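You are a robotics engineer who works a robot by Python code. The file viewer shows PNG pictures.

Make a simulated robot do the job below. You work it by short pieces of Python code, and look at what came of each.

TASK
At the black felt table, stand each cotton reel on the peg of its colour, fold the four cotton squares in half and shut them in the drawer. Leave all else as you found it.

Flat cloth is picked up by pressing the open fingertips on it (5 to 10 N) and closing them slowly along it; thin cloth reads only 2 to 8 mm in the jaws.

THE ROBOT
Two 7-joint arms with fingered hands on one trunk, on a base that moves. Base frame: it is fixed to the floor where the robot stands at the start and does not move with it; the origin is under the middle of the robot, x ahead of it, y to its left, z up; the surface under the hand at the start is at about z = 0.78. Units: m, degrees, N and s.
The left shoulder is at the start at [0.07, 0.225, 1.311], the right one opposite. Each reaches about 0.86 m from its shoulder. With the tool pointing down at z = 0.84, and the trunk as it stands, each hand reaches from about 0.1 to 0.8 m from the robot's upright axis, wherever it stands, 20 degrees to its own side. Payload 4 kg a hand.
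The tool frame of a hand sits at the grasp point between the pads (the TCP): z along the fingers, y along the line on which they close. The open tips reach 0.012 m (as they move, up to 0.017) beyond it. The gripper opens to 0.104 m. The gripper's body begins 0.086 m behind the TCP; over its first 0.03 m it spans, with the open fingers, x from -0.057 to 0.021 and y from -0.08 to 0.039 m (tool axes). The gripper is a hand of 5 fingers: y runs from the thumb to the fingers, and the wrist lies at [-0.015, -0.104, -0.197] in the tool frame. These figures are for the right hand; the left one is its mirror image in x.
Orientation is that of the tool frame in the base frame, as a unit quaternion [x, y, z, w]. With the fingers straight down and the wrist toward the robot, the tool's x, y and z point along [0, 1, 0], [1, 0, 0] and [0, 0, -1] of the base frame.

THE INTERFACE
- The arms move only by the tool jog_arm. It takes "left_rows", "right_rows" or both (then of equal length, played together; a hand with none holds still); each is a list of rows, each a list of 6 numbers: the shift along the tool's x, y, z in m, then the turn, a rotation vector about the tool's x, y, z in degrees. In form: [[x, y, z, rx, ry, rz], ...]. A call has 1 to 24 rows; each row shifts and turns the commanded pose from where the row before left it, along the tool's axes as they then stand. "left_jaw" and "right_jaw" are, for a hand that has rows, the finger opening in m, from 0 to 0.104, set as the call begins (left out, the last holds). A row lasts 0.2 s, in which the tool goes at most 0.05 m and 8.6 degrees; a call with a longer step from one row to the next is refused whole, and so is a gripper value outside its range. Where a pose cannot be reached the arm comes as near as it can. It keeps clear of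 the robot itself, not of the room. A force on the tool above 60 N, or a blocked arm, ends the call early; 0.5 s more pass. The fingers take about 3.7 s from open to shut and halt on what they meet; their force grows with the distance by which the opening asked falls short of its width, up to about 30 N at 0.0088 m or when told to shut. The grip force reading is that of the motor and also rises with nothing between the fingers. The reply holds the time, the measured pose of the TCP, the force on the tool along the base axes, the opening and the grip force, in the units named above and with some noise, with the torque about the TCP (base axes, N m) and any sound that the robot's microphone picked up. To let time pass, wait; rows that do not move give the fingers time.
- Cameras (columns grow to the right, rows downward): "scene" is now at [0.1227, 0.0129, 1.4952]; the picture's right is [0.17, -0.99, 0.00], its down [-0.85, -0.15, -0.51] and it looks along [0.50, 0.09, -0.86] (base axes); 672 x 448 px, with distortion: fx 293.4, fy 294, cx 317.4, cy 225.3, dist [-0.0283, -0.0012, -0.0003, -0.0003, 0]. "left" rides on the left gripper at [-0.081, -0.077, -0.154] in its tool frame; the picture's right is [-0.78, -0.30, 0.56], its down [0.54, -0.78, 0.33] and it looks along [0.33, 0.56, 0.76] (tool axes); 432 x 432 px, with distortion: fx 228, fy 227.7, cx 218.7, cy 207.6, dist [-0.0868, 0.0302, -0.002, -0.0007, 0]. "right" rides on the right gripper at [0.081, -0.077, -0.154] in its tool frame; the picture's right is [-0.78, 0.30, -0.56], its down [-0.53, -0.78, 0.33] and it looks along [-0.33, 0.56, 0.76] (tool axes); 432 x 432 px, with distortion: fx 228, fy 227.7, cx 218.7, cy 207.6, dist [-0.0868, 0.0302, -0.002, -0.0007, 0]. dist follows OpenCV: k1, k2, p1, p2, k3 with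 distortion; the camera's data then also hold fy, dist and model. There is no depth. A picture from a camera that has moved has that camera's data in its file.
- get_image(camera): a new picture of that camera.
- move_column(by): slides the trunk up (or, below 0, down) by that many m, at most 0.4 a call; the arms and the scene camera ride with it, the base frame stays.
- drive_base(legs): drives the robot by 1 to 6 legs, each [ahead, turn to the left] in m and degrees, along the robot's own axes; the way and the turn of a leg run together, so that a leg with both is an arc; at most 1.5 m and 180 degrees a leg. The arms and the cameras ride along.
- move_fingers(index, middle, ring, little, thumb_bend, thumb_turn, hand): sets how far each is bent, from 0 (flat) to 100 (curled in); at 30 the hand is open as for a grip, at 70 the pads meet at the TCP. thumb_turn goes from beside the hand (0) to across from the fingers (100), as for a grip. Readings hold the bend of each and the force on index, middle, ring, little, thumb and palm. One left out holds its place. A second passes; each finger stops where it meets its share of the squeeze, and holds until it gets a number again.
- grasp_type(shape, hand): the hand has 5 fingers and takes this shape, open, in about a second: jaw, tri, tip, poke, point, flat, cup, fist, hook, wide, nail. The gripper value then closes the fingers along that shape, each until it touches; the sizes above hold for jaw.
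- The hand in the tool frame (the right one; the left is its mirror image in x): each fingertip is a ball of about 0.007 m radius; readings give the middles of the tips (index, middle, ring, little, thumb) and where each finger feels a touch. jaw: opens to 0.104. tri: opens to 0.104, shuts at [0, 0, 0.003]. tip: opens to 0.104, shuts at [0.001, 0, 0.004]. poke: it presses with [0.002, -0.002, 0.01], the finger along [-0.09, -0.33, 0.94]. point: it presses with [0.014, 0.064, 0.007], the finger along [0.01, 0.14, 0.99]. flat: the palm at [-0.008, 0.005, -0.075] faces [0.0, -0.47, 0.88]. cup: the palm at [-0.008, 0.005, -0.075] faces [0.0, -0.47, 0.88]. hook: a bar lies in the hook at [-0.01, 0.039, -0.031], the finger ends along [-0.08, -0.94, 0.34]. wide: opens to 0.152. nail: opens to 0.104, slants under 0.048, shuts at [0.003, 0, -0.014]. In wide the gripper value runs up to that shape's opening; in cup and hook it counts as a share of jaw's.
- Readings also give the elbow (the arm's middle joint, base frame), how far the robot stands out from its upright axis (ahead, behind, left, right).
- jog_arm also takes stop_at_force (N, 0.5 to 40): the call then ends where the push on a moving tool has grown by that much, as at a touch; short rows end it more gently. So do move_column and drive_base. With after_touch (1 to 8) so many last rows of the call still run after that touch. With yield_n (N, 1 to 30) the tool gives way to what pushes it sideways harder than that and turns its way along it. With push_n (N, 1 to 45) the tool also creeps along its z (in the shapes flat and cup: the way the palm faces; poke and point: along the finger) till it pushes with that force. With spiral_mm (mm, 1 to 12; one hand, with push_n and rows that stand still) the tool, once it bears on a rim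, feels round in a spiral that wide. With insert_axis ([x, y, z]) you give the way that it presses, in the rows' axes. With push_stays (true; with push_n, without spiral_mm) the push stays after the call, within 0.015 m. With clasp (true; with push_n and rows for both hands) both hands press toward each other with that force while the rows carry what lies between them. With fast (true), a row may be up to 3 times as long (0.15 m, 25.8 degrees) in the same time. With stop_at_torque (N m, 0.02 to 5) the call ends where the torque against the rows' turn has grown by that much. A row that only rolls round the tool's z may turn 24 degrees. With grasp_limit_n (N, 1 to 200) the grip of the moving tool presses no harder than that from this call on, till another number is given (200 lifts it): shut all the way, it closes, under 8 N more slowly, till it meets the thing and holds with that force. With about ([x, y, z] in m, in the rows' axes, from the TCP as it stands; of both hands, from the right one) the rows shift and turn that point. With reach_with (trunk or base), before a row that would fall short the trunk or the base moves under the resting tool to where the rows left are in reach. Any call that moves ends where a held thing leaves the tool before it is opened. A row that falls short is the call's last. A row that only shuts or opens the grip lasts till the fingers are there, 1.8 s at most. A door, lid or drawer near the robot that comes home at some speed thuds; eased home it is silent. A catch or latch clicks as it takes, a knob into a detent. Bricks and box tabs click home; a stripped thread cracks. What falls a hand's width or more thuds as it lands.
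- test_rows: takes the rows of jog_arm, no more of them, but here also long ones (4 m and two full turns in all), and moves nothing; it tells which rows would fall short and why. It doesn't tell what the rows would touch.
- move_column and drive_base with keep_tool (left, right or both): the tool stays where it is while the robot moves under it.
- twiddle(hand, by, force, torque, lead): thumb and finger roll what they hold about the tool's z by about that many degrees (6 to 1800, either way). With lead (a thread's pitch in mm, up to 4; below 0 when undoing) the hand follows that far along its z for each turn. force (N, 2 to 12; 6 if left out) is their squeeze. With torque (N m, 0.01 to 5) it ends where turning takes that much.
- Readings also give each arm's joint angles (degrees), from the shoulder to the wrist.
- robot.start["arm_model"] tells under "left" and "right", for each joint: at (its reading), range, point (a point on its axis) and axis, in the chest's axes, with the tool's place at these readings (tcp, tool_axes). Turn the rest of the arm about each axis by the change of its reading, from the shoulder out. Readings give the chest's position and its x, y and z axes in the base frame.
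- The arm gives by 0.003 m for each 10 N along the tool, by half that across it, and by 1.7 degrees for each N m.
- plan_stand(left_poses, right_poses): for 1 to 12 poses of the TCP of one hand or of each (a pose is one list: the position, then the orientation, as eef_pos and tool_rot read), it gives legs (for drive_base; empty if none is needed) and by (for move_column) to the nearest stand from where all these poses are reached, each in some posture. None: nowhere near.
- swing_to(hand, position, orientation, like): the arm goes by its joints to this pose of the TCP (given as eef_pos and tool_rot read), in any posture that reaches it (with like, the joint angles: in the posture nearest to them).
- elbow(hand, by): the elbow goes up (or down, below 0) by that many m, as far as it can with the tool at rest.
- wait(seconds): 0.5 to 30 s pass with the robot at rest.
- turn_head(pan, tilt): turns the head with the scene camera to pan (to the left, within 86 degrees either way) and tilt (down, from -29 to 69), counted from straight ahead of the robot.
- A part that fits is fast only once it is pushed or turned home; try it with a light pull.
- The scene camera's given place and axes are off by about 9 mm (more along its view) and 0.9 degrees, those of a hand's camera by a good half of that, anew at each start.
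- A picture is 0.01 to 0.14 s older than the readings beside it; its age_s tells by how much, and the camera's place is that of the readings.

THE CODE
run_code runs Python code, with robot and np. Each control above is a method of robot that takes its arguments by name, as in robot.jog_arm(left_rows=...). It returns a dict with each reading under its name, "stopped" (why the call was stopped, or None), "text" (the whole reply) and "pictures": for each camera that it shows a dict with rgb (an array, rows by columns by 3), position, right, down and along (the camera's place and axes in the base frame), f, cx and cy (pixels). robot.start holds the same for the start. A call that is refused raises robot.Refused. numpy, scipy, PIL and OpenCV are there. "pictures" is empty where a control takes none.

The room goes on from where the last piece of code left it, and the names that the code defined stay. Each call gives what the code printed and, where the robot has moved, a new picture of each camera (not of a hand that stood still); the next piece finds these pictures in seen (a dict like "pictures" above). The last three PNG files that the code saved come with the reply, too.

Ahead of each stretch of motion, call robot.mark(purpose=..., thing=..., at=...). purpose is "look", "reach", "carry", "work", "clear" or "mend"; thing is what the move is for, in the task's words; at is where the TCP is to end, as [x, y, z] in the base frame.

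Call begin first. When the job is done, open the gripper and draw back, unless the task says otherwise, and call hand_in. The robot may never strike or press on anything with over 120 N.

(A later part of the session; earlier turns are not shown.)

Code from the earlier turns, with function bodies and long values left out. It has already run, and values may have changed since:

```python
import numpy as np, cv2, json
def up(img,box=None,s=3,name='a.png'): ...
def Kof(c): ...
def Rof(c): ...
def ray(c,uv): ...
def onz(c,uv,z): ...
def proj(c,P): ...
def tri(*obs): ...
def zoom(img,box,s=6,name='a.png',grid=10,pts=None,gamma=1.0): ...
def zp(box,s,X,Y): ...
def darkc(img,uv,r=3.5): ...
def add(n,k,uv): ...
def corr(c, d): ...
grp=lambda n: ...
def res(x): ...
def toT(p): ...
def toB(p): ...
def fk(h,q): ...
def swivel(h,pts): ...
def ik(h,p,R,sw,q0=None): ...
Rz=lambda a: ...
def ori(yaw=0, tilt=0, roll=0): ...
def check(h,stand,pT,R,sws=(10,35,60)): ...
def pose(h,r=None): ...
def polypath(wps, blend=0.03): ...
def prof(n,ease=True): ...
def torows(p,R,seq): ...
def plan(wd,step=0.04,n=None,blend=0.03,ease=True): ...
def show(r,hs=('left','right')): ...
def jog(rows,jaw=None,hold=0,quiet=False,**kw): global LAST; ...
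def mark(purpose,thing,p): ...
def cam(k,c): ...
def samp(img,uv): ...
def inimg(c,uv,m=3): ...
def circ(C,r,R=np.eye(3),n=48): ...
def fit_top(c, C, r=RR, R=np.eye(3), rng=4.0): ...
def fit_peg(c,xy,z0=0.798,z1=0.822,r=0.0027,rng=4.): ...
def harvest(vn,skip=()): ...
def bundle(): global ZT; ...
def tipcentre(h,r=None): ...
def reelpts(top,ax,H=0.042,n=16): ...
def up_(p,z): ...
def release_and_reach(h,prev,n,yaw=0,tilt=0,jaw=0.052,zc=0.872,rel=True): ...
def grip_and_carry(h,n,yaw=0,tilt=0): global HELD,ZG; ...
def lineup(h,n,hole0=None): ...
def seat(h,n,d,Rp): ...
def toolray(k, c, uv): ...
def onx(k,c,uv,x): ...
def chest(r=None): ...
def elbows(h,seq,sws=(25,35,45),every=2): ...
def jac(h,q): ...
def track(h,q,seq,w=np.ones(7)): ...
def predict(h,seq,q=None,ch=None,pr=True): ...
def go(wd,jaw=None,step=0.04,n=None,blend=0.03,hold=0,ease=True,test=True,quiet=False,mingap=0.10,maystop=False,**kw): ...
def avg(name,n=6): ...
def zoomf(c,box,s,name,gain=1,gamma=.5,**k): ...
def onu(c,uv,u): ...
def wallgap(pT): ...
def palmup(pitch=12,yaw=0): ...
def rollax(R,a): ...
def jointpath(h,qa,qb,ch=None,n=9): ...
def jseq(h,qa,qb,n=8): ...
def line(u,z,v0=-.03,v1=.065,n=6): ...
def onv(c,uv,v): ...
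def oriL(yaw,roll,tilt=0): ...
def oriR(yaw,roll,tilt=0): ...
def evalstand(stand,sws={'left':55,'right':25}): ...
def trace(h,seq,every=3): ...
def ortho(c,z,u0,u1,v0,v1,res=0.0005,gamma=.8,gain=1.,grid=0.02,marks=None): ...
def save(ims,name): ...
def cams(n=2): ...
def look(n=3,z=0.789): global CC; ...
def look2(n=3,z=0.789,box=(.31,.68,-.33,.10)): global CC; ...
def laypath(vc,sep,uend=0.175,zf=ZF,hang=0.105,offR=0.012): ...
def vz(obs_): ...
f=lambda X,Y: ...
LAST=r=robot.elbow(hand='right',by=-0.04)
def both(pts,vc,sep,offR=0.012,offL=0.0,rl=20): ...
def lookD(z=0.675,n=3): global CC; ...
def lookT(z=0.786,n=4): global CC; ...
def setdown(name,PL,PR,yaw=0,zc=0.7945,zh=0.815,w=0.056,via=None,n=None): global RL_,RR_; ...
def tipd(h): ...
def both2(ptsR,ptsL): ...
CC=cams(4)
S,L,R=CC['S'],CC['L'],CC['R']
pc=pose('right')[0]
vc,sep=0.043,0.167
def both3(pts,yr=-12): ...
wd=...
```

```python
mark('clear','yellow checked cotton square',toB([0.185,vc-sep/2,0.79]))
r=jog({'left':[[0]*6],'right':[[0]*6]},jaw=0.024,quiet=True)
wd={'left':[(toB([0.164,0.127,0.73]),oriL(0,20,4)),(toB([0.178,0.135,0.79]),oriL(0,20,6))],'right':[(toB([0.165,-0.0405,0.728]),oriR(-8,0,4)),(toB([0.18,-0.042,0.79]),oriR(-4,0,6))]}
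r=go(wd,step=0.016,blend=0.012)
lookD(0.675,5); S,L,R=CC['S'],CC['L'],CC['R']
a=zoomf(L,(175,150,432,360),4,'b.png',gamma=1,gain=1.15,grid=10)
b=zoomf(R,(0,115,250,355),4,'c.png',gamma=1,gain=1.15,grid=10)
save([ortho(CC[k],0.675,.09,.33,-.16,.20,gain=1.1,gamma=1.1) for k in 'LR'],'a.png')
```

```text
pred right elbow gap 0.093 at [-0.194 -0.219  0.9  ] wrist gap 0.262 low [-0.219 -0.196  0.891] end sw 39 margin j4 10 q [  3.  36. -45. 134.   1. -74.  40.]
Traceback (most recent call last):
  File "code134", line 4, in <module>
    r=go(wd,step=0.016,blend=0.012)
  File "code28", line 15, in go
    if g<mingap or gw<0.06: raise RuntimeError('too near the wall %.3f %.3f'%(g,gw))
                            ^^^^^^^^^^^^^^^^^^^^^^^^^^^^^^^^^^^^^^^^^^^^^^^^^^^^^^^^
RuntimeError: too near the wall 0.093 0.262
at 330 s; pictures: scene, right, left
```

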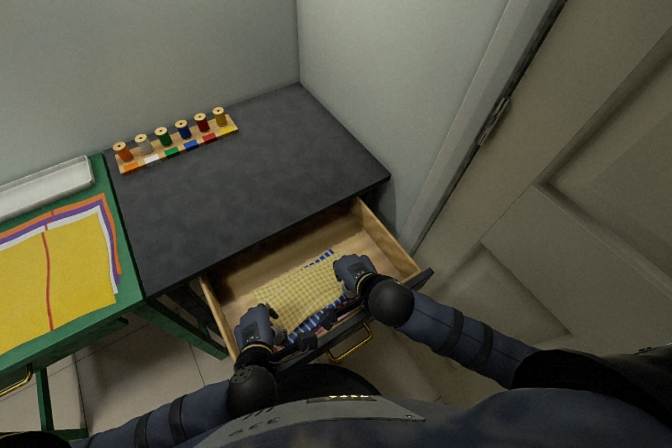

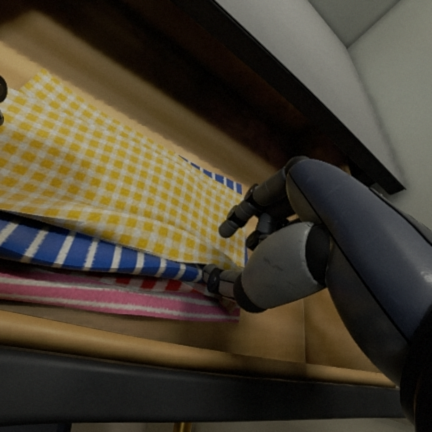

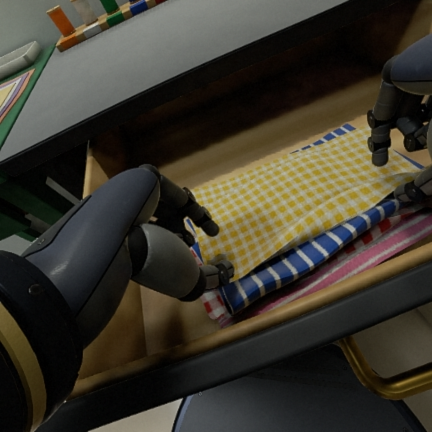

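```python
for end,yaw,t in [((0.21,-0.03,0.785),-4,6),((0.20,-0.02,0.785),0,4),((0.22,-0.02,0.785),0,8),((0.21,-0.02,0.785),5,8),((0.22,-0.03,0.785),-8,10)]:
    wd={'right':[(toB([0.166,-0.0405,0.725]),oriR(-8,0,4)),(toB(end),oriR(yaw,0,t))]}
    rows,seq=plan(wd,0.016,None,0.012); print(end,yaw,t); predict('right',seq['right'])
```

```text
(0.21, -0.03, 0.785) -4 6
  pred right elbow gap 0.109 at [-0.168 -0.203  0.887] wrist gap 0.263 low [-0.164 -0.203  0.887] end sw 36 margin j4 15 q [  7.  31. -47. 129.   1. -75.  39.]
(0.2, -0.02, 0.785) 0 4
  pred right elbow gap 0.104 at [-0.162 -0.208  0.89 ] wrist gap 0.265 low [-0.162 -0.208  0.89 ] end sw 37 margin j4 14 q [  8.  32. -48. 130.   5. -76.  36.]
(0.22, -0.02, 0.785) 0 8
  pred right elbow gap 0.107 at [-0.159 -0.205  0.888] wrist gap 0.263 low [-0.159 -0.205  0.888] end sw 37 margin j4 16 q [  9.  31. -48. 128.   2. -71.  37.]
(0.21, -0.02, 0.785) 5 8
  pred right elbow gap 0.089 at [-0.166 -0.223  0.899] wrist gap 0.254 low [-0.219 -0.196  0.891] end sw 41 margin j4 15 q [  9.  35. -49. 129.   6. -67.  34.]
(0.22, -0.03, 0.785) -8 10
  pred right elbow gap 0.113 at [-0.213 -0.199  0.891] wrist gap 0.273 low [-0.17  -0.188  0.879] end sw 32 margin j4 16 q [  5.  29. -47. 128.  -7. -73.  42.]
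at 330 s; pictures: none, as the robot has not moved
```

```python
mark('clear','yellow checked cotton square',toB([0.215,-0.032,0.785]))
wd={'left':[(toB([0.165,0.127,0.73]),oriL(0,20,4)),(toB([0.200,0.142,0.79]),oriL(0,20,6))],'right':[(toB([0.167,-0.0405,0.727]),oriR(-8,0,4)),(toB([0.215,-0.032,0.785]),oriR(-6,0,8))]}
r=go(wd,step=0.018,blend=0.012)
lookD(0.675,5); S,L,R=CC['S'],CC['L'],CC['R']
a=zoomf(L,(185,170,432,380),4,'b.png',gamma=1,gain=1.15,grid=10)
b=zoomf(R,(0,135,250,375),4,'c.png',gamma=1,gain=1.15,grid=10)
save([ortho(CC[k],0.675,.09,.33,-.16,.20,gain=1.1,gamma=1.1) for k in 'LR'],'a.png')
```

```text
pred right elbow gap 0.112 at [-0.21  -0.2    0.892] wrist gap 0.266 low [-0.168 -0.197  0.884] end sw 34 margin j4 15 q [  6.  30. -46. 129.  -2. -74.  40.]
left T [0.1997 0.1417 0.7903] y [0.995 0.001 0.098] z [ 0.093 -0.342 -0.935] w 0.0252 grip 0.1 F [-2.0, 0.1, -2.3] ff [0.0, 0.0, 0.0, 0.0, 0.1, 0.0] elbowT [0.111 0.525 0.891] sw 26 q [2.5, 34.2, -66.3, 137.8, -28.7, -90.9, 96.2]
right T [ 0.2148 -0.0309  0.7852] y [ 0.985 -0.102  0.138] z [ 0.138 -0.014 -0.99 ] w 0.0248 grip 0.1 F [-0.9, -0.5, -0.1] ff [0.0, 0.0, 0.0, 0.0, 0.0, 0.0] elbowT [-0.168 -0.194  0.883] sw 34 q [5.8, 29.6, -46.0, 129.0, -2.4, -73.8, 39.6]
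  > left joints allow a turn about the tool's z of: [140.0, -60.0]
  > right joints allow a turn about the tool's z of: [80.0, -290.0]
  > stops so far: 1
at 332 s; pictures: scene, right, left, b.png, c.png, a.png
```

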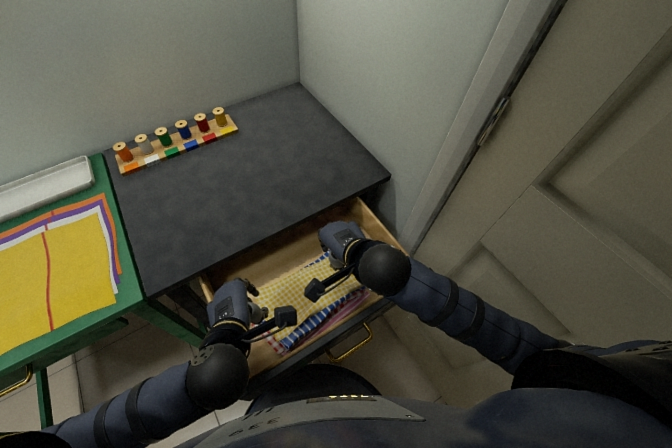

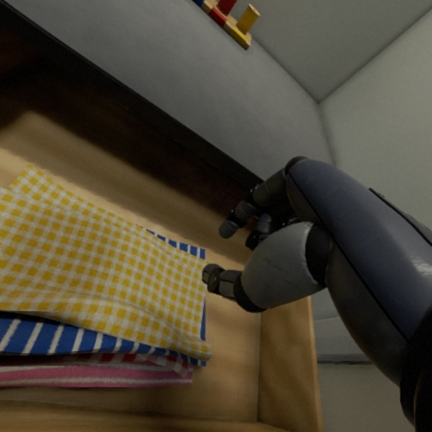

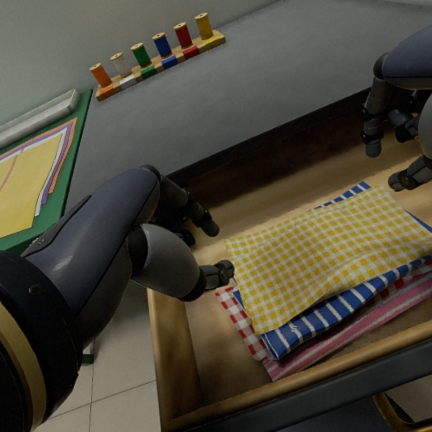

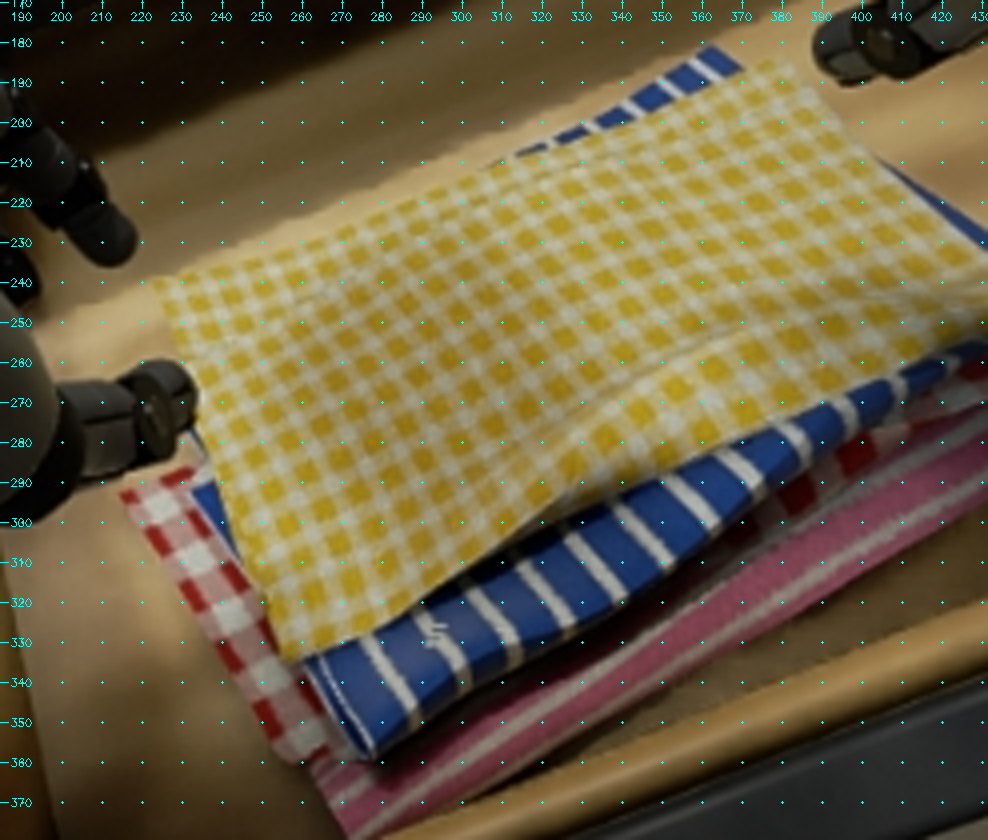

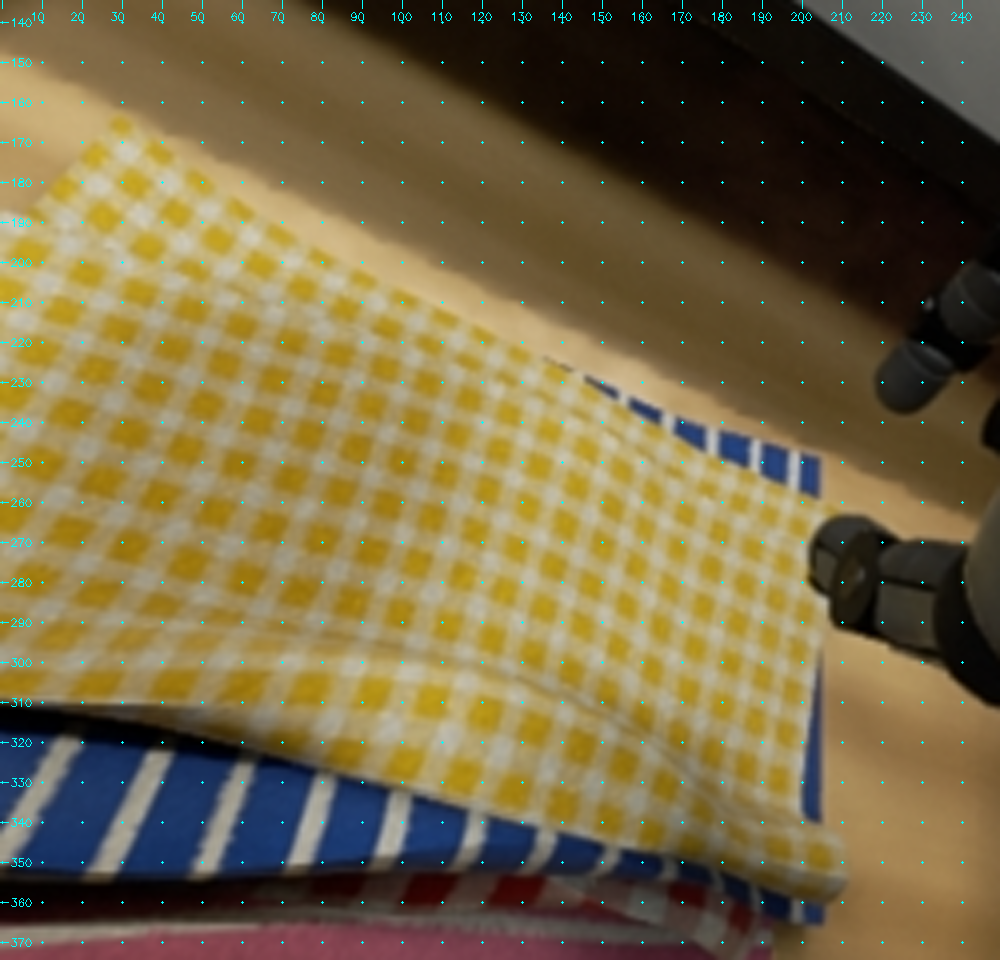

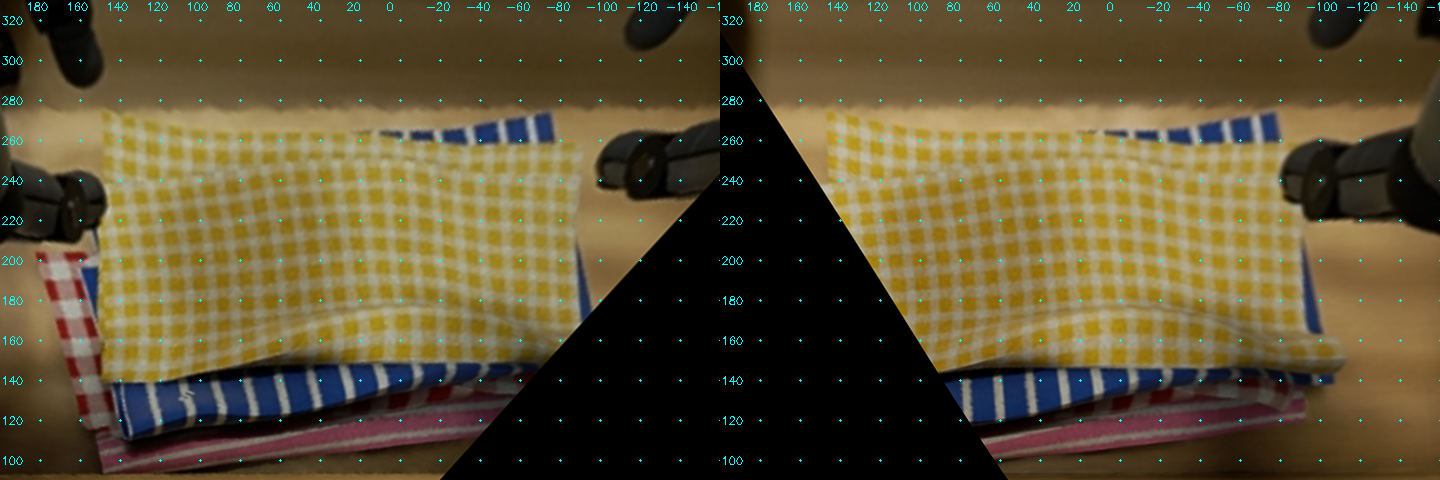

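```python
for n,l,r_ in [('ridge',(352,258),(85,297)),('ridge2',(335,268),(50,293))]:
    P,e=tri((L,l),(R,r_)); print(n,toT(P),e)
print(LAST['text'])
def tryp(wd,step=0.04):
    rows,seq=plan(wd,step,None,0.02)
    for h in wd: predict(h,seq[h])
    n=len(next(iter(rows.values())))
    print('  ',n,robot.test_rows(**{h+'_rows':v[:24] for h,v in rows.items()})['text'][:400])
for v,yaw,t in [(-0.085,0,45),(-0.085,-10,45),(-0.075,0,35),(0.0,0,40),(-0.1,-15,45)]:
    print(v,yaw,t)
    u0=0.055 if v<-0.05 else 0.02
    tryp({'right':[(toB([0.12,(v-0.03)/2,0.785]),oriR(yaw,0,25)),(toB([u0-0.01,v,0.775]),oriR(yaw,0,t-5)),(toB([u0,v,0.69]),oriR(yaw,0,t)),(toB([0.34,v,0.68]),oriR(yaw,0,66))]},0.045)
```

```text
ridge [0.1517 0.0455 0.7741] [0.0014, 0.0014]
ridge2 [0.1482 0.0625 0.7778] [0.0009, 0.0009]
time_s: 332.4
left_eef_pos: [0.1777, 0.1685, 0.7903]
left_tool_rot: [0.651, 0.738, -0.077, 0.163]
left_wrist_force: [-2.0, 0.1, -2.3]
left_wrist_torque: [-0.1, -0.39, -0.09]
left_width: 0.0252
left_finger_force: 0.1
left_shape: tip
left_bend: [60.0, 93.0, 95.0, 96.0, 60.0, 100.0]
left_finger forces: [0.0, 0.0, 0.0, 0.0, 0.1, 0.0]
left_fingertips: [[-0.0002, 0.0189, 0.0038], [0.0078, -0.0038, -0.0459], [0.0249, -0.0069, -0.0559], [0.0358, -0.0093, -0.0619], [-0.0002, -0.0205, 0.0028]]
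left_joint angles: [2.5, 34.2, -66.3, 137.8, -28.7, -90.9, 96.2]
left_elbow: [0.036, 0.535, 0.891]
right_eef_pos: [0.217, -0.0002, 0.7852]
right_tool_rot: [0.692, 0.719, 0.05, 0.048]
right_wrist_force: [-0.9, -0.5, -0.1]
right_wrist_torque: [0.05, -0.26, -0.02]
right_width: 0.0248
right_finger_force: 0.1
right_shape: tip
right_bend: [60.0, 93.0, 95.0, 96.0, 61.0, 100.0]
right_finger forces: [0.0, 0.0, 0.0, 0.0, 0.0, 0.0]
right_fingertips: [[-0.0007, 0.019, 0.0037], [-0.0084, -0.0042, -0.0468], [-0.0247, -0.0075, -0.0544], [-0.0364, -0.0074, -0.0622], [0.0002, -0.0201, 0.0032]]
right_joint angles: [5.8, 29.6, -46.0, 129.0, -2.4, -73.8, 39.6]
right_elbow: [-0.139, -0.216, 0.883]
left joints allow a turn about the tool's z of: [140.0, -60.0]
right joints allow a turn about the tool's z of: [80.0, -290.0]
trunk travel left (down, up): [-0.669, 0.271]
robot x, y, heading: [-0.1547, 0.1735, -14.9]
stands out: [0.44, 0.27, 0.47, 0.45]
chest position: [-0.1525, 0.176, 1.1738]
chest axes: [[0.9666, -0.2563, 0.0], [0.2563, 0.9666, -0.0001], [0.0, 0.0001, 1.0]]
head pan, tilt: [-8.0, 57.0]
stops so far: 1
-0.085 0 45
  pred right elbow gap 0.078 at [-0.293 -0.234  0.949] wrist gap 0.193 low [-0.118  0.021  0.85 ] end sw -27 margin j4 7 q [  0. -13.  14.  58. -51.  54.  30.]
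   15 every row is in reach
right fingertips at the last pose, as now bent (base frame): [[0.361, -0.034, 0.695], [0.306, -0.05, 0.695], [0.3, -0.068, 0.696], [0.295, -0.08, 0.698], [0.344, -0.037, 0.66]]
-0.085 -10 45
  pred right elbow gap 0.105 at [-0.297 -0.207  0.931] wrist gap 0.231 low [-0.138 -0.119  0.853] end sw 32 margin j4 7 q [   7.   13.  -47.   59. -133.  -52.  155.]
   15 every row is in reach
right fingertips at the last pose, as now bent (base frame): [[0.361, -0.036, 0.695], [0.305, -0.043, 0.695], [0.296, -0.059, 0.696], [0.289, -0.07, 0.698], [0.344, -0.036, 0.66]]
-0.075 0 35
  pred right elbow gap 0.081 at [-0.29  -0.231  0.944] wrist gap 0.203 low [-0.118  0.03   0.852] end sw -30 margin j4 7 q [ -0. -14.  15.  59. -52.  54.  30.]
   15 every row is in reach
right fingertips at the last pose, as now bent (base frame): [[0.359, -0.024, 0.695], [0.305, -0.04, 0.695], [0.299, -0.059, 0.696], [0.294, -0.07, 0.698], [0.343, -0.027, 0.66]]
0.0 0 40
  pred right elbow gap 0.102 at [-0.289 -0.21   0.928] wrist gap 0.273 low [-0.13  -0.109  0.851] end sw 29 margin j4 7 q [   8.   11.  -55.   60. -136.  -51.  156.]
   16 every row is in reach
right fingertips at the last pose, as now bent (base frame): [[0.348, 0.05, 0.695], [0.294, 0.034, 0.695], [0.288, 0.016, 0.695], [0.283, 0.004, 0.697], [0.332, 0.047, 0.66]]
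-0.1 -15 45
  pred right elbow gap 0.113 at [-0.23  -0.199  0.896] wrist gap 0.234 low [-0.138 -0.112  0.852] end sw 29 margin j4 7 q [   7.   12.  -45.   59. -129.  -54.  151.]
   15 every row is in reach
right fingertips at the last pose, as now bent (base frame): [[0.363, -0.052, 0.695], [0.306, -0.054, 0.695], [0.296, -0.07, 0.696], [0.288, -0.08, 0.697], [0.346, -0.05, 0.66]]
at 332 s; pictures: scene
```

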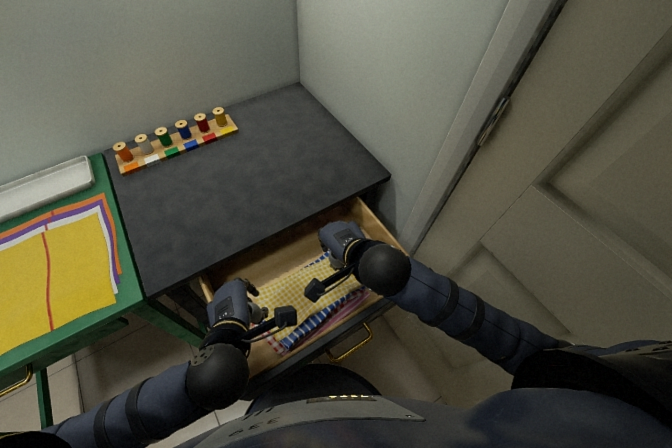

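```python
def trq(h,w,step=0.03,q=None):
    rows,seq=plan({h:w},step,None,0.02); c,Rc=chest()
    o=track(h,LAST[h+'_joint angles'],[(Rc.T@(p-c),Rc.T@R_) for p,R_ in seq[h]])
    for (p,_),(q,pts) in list(zip(seq[h],o))[::2]: print('   ',np.round(toT(p),3),np.round(q),'elbow',np.round(toT(c+Rc@pts[3]),3))
for yaw,t in [(-6,38),(-15,38),(-15,32)]:
    print(yaw,t)
    trq('right',[(toB([0.12,-0.01,0.787]),oriR(yaw,0,22)),(toB([0.025,0.012,0.778]),oriR(yaw,0,t-3)),(toB([0.006,0.015,0.74]),oriR(yaw,0,t)),(toB([0.006,0.015,0.688]),oriR(yaw,0,t)),(toB([0.31,0.015,0.688]),oriR(yaw,0,t+2))])
tryp({'left':[(toB([0.22,0.29,0.83]),oriL(0,8,22))]})
zoomf(cams(3)['S'],(230,250,450,400),5,'a.png',gamma=.6,grid=10,pts=proj(CC['S'],[toB([0.047,v,0.70]) for v in (-0.03,0.0175,0.065)]))
```

```text
-6 38
    [ 0.206 -0.029  0.785] [  4.  31. -46. 130.  -5. -72.  41.] elbow [-0.181 -0.195  0.884]
    [ 0.157 -0.018  0.786] [-10.  36. -48. 137. -22. -63.  48.] elbow [-0.251 -0.194  0.9  ]
    [ 0.099 -0.005  0.785] [-29.  40. -47. 138. -48. -49.  61.] elbow [-0.333 -0.181  0.938]
    [0.041 0.008 0.779] [-48.  40. -41. 134. -85. -38.  88.] elbow [-0.397 -0.153  0.986]
    [0.008 0.015 0.74 ] [ -47.   41.  -47.  121. -109.  -46.  113.] elbow [-0.394 -0.16   0.987]
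    [0.015 0.015 0.69 ] [ -41.   38.  -49.  110. -112.  -46.  120.] elbow [-0.377 -0.149  0.96 ]
    [0.073 0.015 0.688] [ -35.   32.  -46.  110. -106.  -39.  114.] elbow [-0.355 -0.13   0.932]
    [0.132 0.015 0.688] [-29.  26. -43. 108. -99. -32. 106.] elbow [-0.326 -0.107  0.903]
    [0.191 0.015 0.688] [-23.  19. -40. 104. -92. -26.  97.] elbow [-0.288 -0.084  0.877]
    [0.251 0.015 0.688] [-16.  13. -38.  98. -84. -23.  89.] elbow [-0.242 -0.066  0.858]
    [0.301 0.015 0.688] [ -9.   8. -38.  92. -79. -21.  85.] elbow [-0.197 -0.057  0.847]
-15 38
    [ 0.206 -0.029  0.785] [  4.  30. -46. 130.  -6. -73.  41.] elbow [-0.18  -0.192  0.882]
    [ 0.158 -0.018  0.786] [-10.  32. -49. 136. -27. -67.  50.] elbow [-0.249 -0.175  0.89 ]
    [ 0.101 -0.006  0.785] [-27.  35. -51. 137. -55. -58.  65.] elbow [-0.326 -0.156  0.92 ]
    [0.043 0.008 0.78 ] [-40.  39. -53. 132. -85. -54.  88.] elbow [-0.376 -0.155  0.963]
    [0.009 0.015 0.741] [ -41.   40.  -56.  120. -102.  -59.  107.] elbow [-0.379 -0.156  0.966]
    [0.015 0.015 0.69 ] [ -36.   36.  -56.  109. -104.  -59.  114.] elbow [-0.363 -0.144  0.944]
    [0.072 0.015 0.688] [-31.  31. -54. 108. -99. -53. 108.] elbow [-0.339 -0.128  0.918]
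    [0.131 0.015 0.688] [-25.  26. -52. 106. -93. -48. 102.] elbow [-0.307 -0.111  0.892]
    [0.191 0.015 0.688] [-18.  20. -50. 102. -87. -44.  96.] elbow [-0.268 -0.094  0.87 ]
    [0.25  0.015 0.688] [-11.  14. -48.  97. -82. -41.  92.] elbow [-0.221 -0.08   0.854]
    [0.301 0.015 0.688] [ -5.   9. -47.  90. -79. -39.  90.] elbow [-0.178 -0.069  0.846]
-15 32
    [ 0.206 -0.029  0.785] [  4.  30. -46. 130.  -6. -73.  41.] elbow [-0.18  -0.192  0.882]
    [ 0.158 -0.018  0.786] [-10.  32. -49. 136. -27. -67.  50.] elbow [-0.249 -0.175  0.89 ]
    [ 0.101 -0.006  0.785] [-26.  35. -51. 138. -53. -60.  64.] elbow [-0.323 -0.158  0.918]
    [0.043 0.008 0.78 ] [-39.  39. -53. 135. -75. -56.  80.] elbow [-0.37  -0.159  0.959]
    [0.009 0.015 0.741] [-41.  40. -55. 124. -93. -57.  99.] elbow [-0.38  -0.159  0.969]
    [0.015 0.015 0.69 ] [-37.  37. -55. 114. -95. -55. 106.] elbow [-0.365 -0.148  0.948]
    [0.072 0.015 0.688] [-31.  32. -53. 113. -88. -50.  99.] elbow [-0.34  -0.131  0.92 ]
    [0.131 0.015 0.688] [-25.  26. -51. 111. -80. -47.  91.] elbow [-0.306 -0.114  0.892]
    [0.191 0.015 0.688] [-17.  20. -50. 106. -73. -44.  84.] elbow [-0.264 -0.099  0.869]
    [0.25  0.015 0.688] [-10.  15. -49. 100. -67. -43.  79.] elbow [-0.215 -0.087  0.853]
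    [0.301 0.015 0.688] [ -3.  10. -48.  93. -63. -41.  77.] elbow [-0.17  -0.078  0.846]
  pred left elbow gap 0.827 at [0.112 0.538 0.899] wrist gap 0.531 low [0.112 0.538 0.899] end sw 43 margin j4 -5 q [ -8.  59. -70. 149. -50. -95. 101.]
   5 left hand would fall short: row 2, 3, 4, 5 (row 2: the arm would meet the robot's body; short by 0.034 m and 4.0 degrees; the last pose is in reach with the trunk moved by 0.05 m; with reach_with the robot looks for a place from which the rows are in reach)
left fingertips at the last pose, as now bent (base frame): [[0.196, 0.32, 0.834], [0.154, 0.33, 0.871], [0.146, 0.347, 0.876], [0.141, 0.358,
at 332 s; pictures: scene, a.png
```

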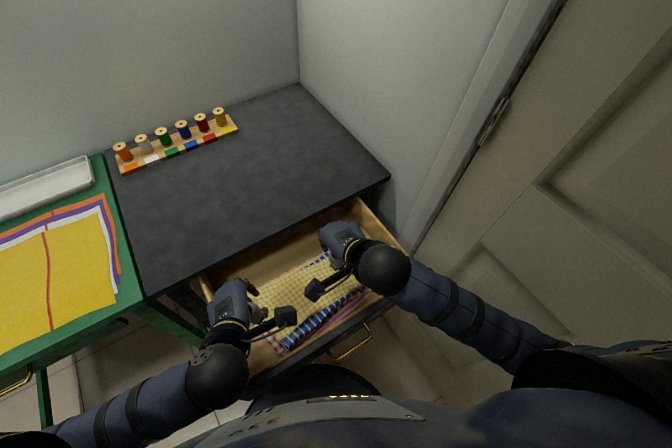

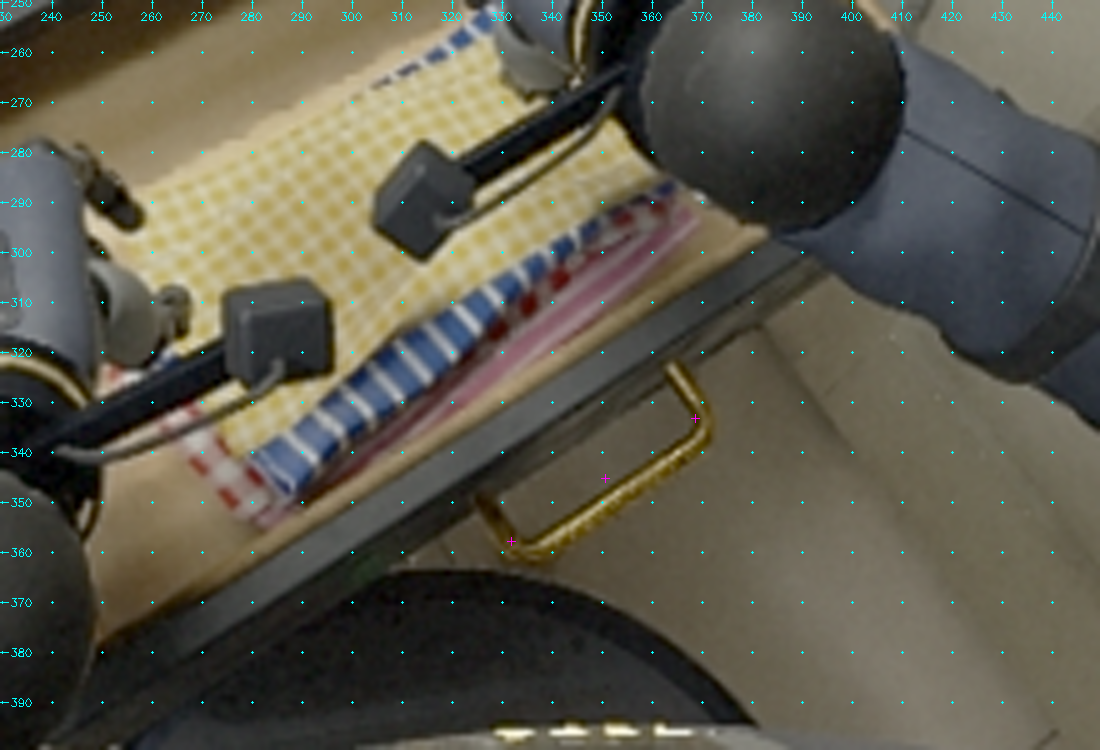

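```python
S=cams(4)['S']
zoomf(S,(540,280,672,420),7,'a.png',gamma=.5,gain=1.5,grid=20)
for uv in [(628,347),(645,343),(668,340)]:
    o,d=ray(S,uv); oT=toT(o); dT=toT(o+d)-oT
    print(uv,[np.round(oT+dT*(vv-oT[1])/dT[1],3) for vv in (-0.1,-0.26,-0.31)])
for w in [[(toB([0.27,0.20,0.85]),oriL(-8,15,10))],[(toB([0.29,0.21,0.86]),oriL(-10,12,15))],[(toB([0.25,0.18,0.84]),oriL(-5,18,8))]]:
    tryp({'left':w})
```

```text
(628, 347) [array([-0.117, -0.1  ,  1.111]), array([-0.183, -0.26 ,  0.945]), array([-0.203, -0.31 ,  0.893])]
(645, 343) [array([-0.117, -0.1  ,  1.126]), array([-0.183, -0.26 ,  0.971]), array([-0.203, -0.31 ,  0.922])]
(668, 340) [array([-0.119, -0.1  ,  1.143]), array([-0.186, -0.26 ,  0.999]), array([-0.207, -0.31 ,  0.954])]
  pred left elbow gap 0.823 at [0.121 0.534 0.9  ] wrist gap 0.526 low [0.121 0.534 0.9  ] end sw 59 margin j4 -4 q [ 10.  53. -55. 148.  -9. -85.  89.]
   4 left hand would fall short: row 3, 4 (row 3: joint 4 at its end (1 is at the shoulder); short by 0.032 m and 3.0 degrees; the last pose is in reach with the trunk moved by 0.05 m; with reach_with the robot looks for a place from which the rows are in reach)
left fingertips at the last pose, as now bent (base frame): [[0.258, 0.235, 0.85], [0.227, 0.256, 0.892], [0.223, 0.275, 0.896], [0.221, 0.287
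  pred left elbow gap 0.821 at [0.12  0.532 0.898] wrist gap 0.524 low [0.12  0.532 0.898] end sw 63 margin j4 -3 q [ 11.  56. -55. 147. -12. -84.  88.]
   5 left hand would fall short: row 3, 4, 5 (row 3: joint 4 at its end (1 is at the shoulder); short by 0.012 m and 1.0 degrees; the last pose is in reach with the trunk moved by 0.05 m; with reach_with the robot looks for a place from which the rows are in reach)
left fingertips at the last pose, as now bent (base frame): [[0.277, 0.247, 0.862], [0.242, 0.267, 0.902], [0.239, 0.285, 0.907], [0.236, 0
  pred left elbow gap 0.820 at [0.118 0.531 0.897] wrist gap 0.523 low [0.118 0.531 0.897] end sw 49 margin j4 -2 q [  8.  47. -57. 146. -14. -88.  91.]
   4 left hand would fall short: row 3, 4 (row 3: joint 4 at its end (1 is at the shoulder); short by 0.013 m and 1.0 degrees; the last pose is in reach with the trunk moved by 0.05 m; with reach_with the robot looks for a place from which the rows are in reach)
left fingertips at the last pose, as now bent (base frame): [[0.241, 0.213, 0.839], [0.211, 0.235, 0.881], [0.206, 0.254, 0.884], [0.203, 0.26
at 332 s; pictures: scene, a.png
```

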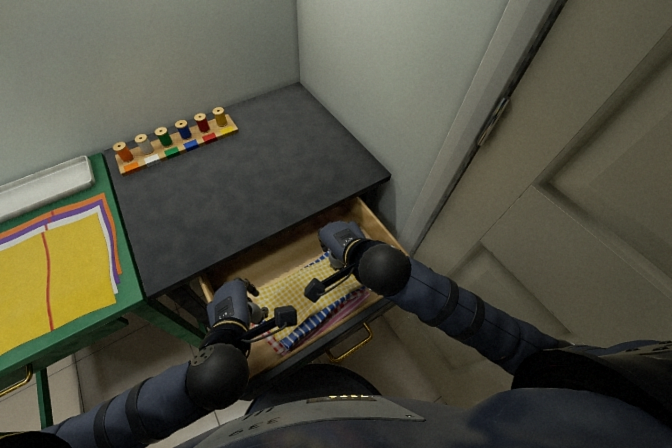

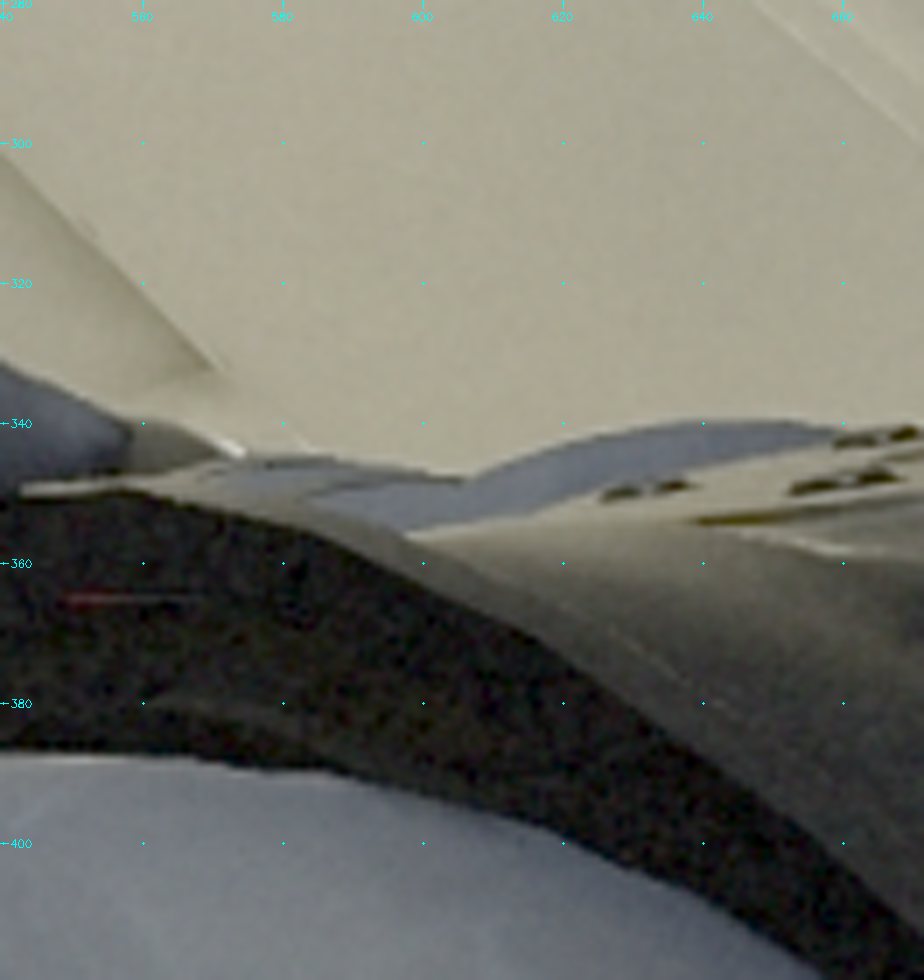

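```python
mark('reach','drawer handle',toB([0.01,0.015,0.69]))
wd={'left':[(toB([0.26,0.15,0.83]),oriL(0,19,8)),(toB([0.345,0.185,0.865]),oriL(-5,15,12))],
    'right':[(toB([0.15,-0.018,0.787]),oriR(-12,0,18)),(toB([0.075,0.002,0.785]),oriR(-15,0,29))]}
r=go(wd,jaw={'right':0.013,'left':0.04},step=0.03,blend=0.02)
CC=cams(3); S,L,R=CC['S'],CC['L'],CC['R']
save([ortho(CC[k],0.70,-0.02,.14,-.10,.14,gain=1.5,gamma=.7) for k in 'SR'],'a.png')
```

```text
pred right elbow gap 0.119 at [-0.178 -0.193  0.883] wrist gap 0.273 low [-0.178 -0.193  0.883] end sw -26 margin j4 6 q [-34.  37. -52. 135. -70. -55.  75.]
left T [0.3445 0.1851 0.8661] y [ 0.974 -0.083  0.213] z [ 0.183 -0.275 -0.944] w 0.0396 grip 0.0 F [-1.1, -1.3, -0.5] ff [0.0, 0.0, 0.0, 0.0, 0.0, 0.1] elbowT [0.195 0.566 0.963] sw 59 q [17.7, 49.6, -48.4, 139.4, -0.5, -84.1, 85.2]
right T [0.0755 0.0015 0.7851] y [ 0.847 -0.222  0.484] z [ 0.47  -0.115 -0.875] w 0.0116 grip 0.1 F [0.7, 0.8, -0.2] ff [0.0, 0.0, 0.1, 0.0, 0.0, 0.0] elbowT [-0.349 -0.161  0.94 ] sw -23 q [-32.8, 38.1, -52.7, 135.8, -68.9, -55.5, 75.8]
  > left joints allow a turn about the tool's z of: [70.0, -60.0]
  > right joints allow a turn about the tool's z of: [80.0, -240.0]
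  > stops so far: 1
at 334 s; pictures: scene, right, left, a.png
```

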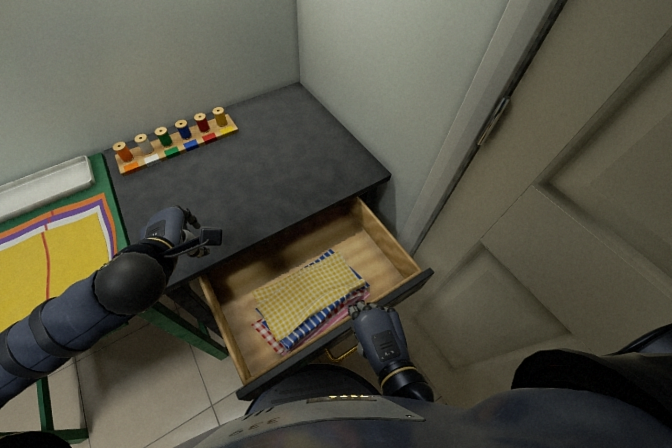

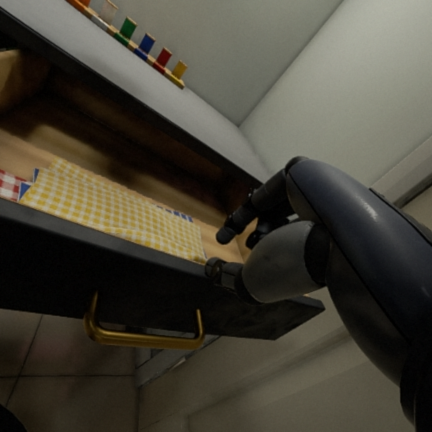

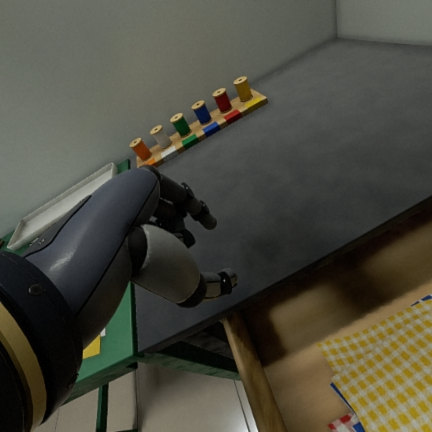

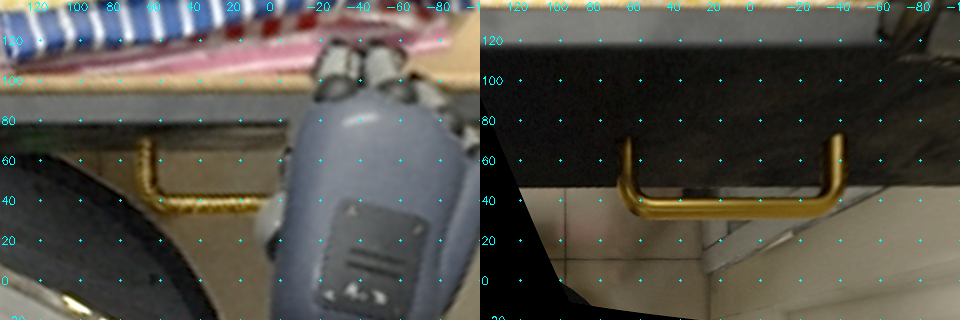

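```python
Rp=oriR(-15,0,38)
mark('reach','drawer handle',toB([0.003,0.014,0.682]))
r=go({'right':[(toB([0.015,0.012,0.775]),oriR(-15,0,35)),(toB([-0.004,0.014,0.735]),Rp),(toB([-0.002,0.014,0.682]),Rp)]},step=0.022,blend=0.02)
CC=cams(2); S,L,R=CC['S'],CC['L'],CC['R']
p,Rm=pose('right'); print([np.round(toT(p+Rm@np.array(t)),4) for t in np.array(LAST['right_fingertips'])])
save([cv2.resize((255*np.clip(CC['R']['f32']*1.5/255,0,1)**.6).astype(np.uint8),None,fx=1.7,fy=1.7,interpolation=cv2.INTER_CUBIC)],'a.png')
```

```text
pred right elbow gap 0.145 at [-0.38  -0.167  0.973] wrist gap 0.347 low [-0.353 -0.162  0.944] end sw -79 margin j4 9 q [ -36.   37.  -59.  107. -106.  -62.  117.]
right T [-0.0021  0.0131  0.6819] y [ 0.762 -0.204  0.615] z [ 0.593 -0.164 -0.788] w 0.0116 grip 0.1 F [-0.6, 0.4, 2.4] ff [0.0, 0.1, 0.0, 0.0, 0.0, 0.0] elbowT [-0.362 -0.15   0.946] sw -79 q [-35.9, 37.2, -59.0, 106.8, -105.2, -61.9, 116.4]
  > right joints allow a turn about the tool's z of: [150.0, -70.0]
  > stops so far: 1
[array([0.0104, 0.0104, 0.6874]), array([-0.0358,  0.0135,  0.7167]), array([-0.0465, -0.0003,  0.7203]), array([-0.0541, -0.0103,  0.7265]), array([-0.0112,  0.0153,  0.671 ])]
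at 337 s; pictures: scene, right, a.png
```

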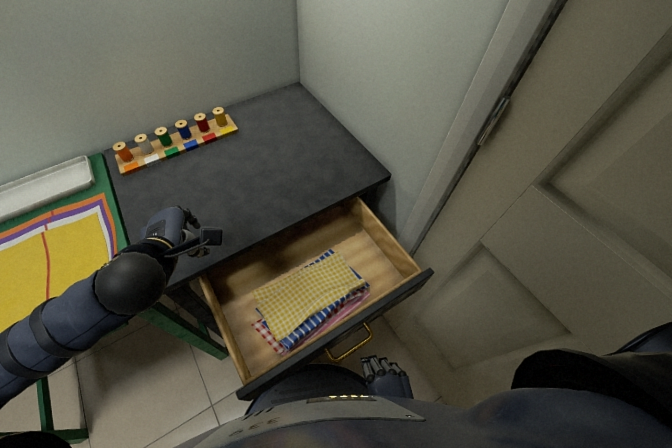

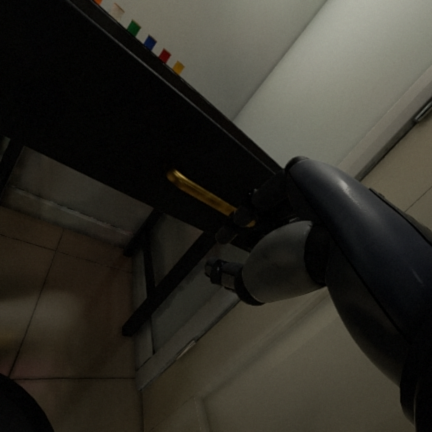

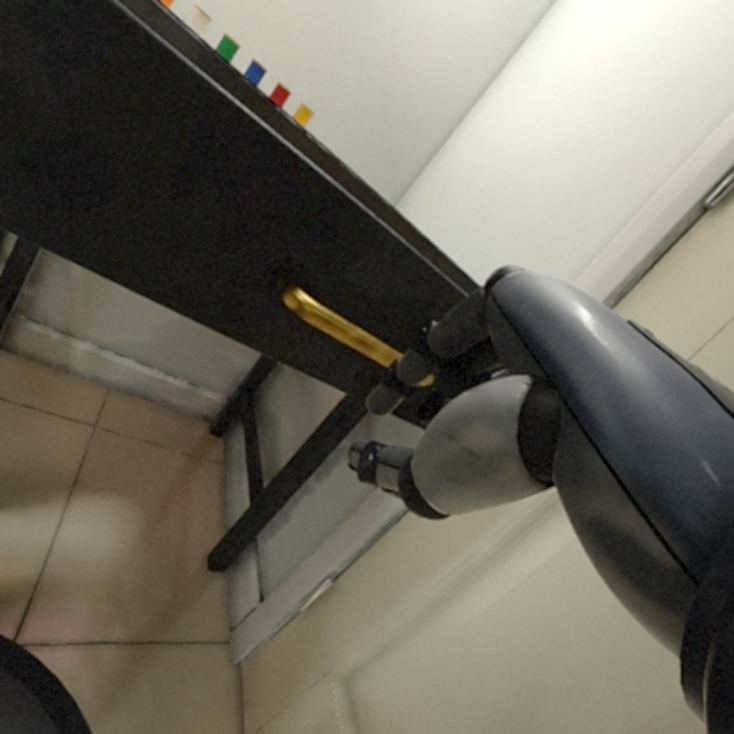

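```python
mark('work','drawer',toB([0.30,0.014,0.682]))
r=go({'right':[(toB([0.255,0.014,0.682]),oriR(-15,0,41))]},step=0.018)
CC=cams(2); S,L,R=CC['S'],CC['L'],CC['R']
p,Rm=pose('right'); print([np.round(toT(p+Rm@np.array(t)),4) for t in np.array(LAST['right_fingertips'])[[0,4]]])
save([cv2.resize((255*np.clip(CC[k]['f32']*1.6/255,0,1)**.55).astype(np.uint8),None,fx=1.7,fy=1.7,interpolation=cv2.INTER_CUBIC) for k in 'LR'],'a.png')
```

```text
pred right elbow gap 0.162 at [-0.36  -0.15   0.944] wrist gap 0.359 low [-0.212 -0.088  0.852] end sw 5 margin j1 31 q [ -9.  15. -50.  94. -84. -42.  96.]
right T [0.2514 0.0144 0.6812] y [ 0.732 -0.194  0.653] z [ 0.632 -0.166 -0.757] w 0.0128 grip 0.0 F [-9.3, 0.5, -0.2] ff [8.9, 0.1, 0.0, 0.1, 0.0, 0.0] elbowT [-0.212 -0.091  0.854] sw 5 q [-8.9, 15.4, -51.2, 94.1, -83.9, -43.0, 96.7]
  > right joints allow a turn about the tool's z of: [50.0, -310.0]
  > stops so far: 1
[array([0.2634, 0.0115, 0.6866]), array([0.2425, 0.0164, 0.6694])]
at 341 s; pictures: scene, right, a.png
```

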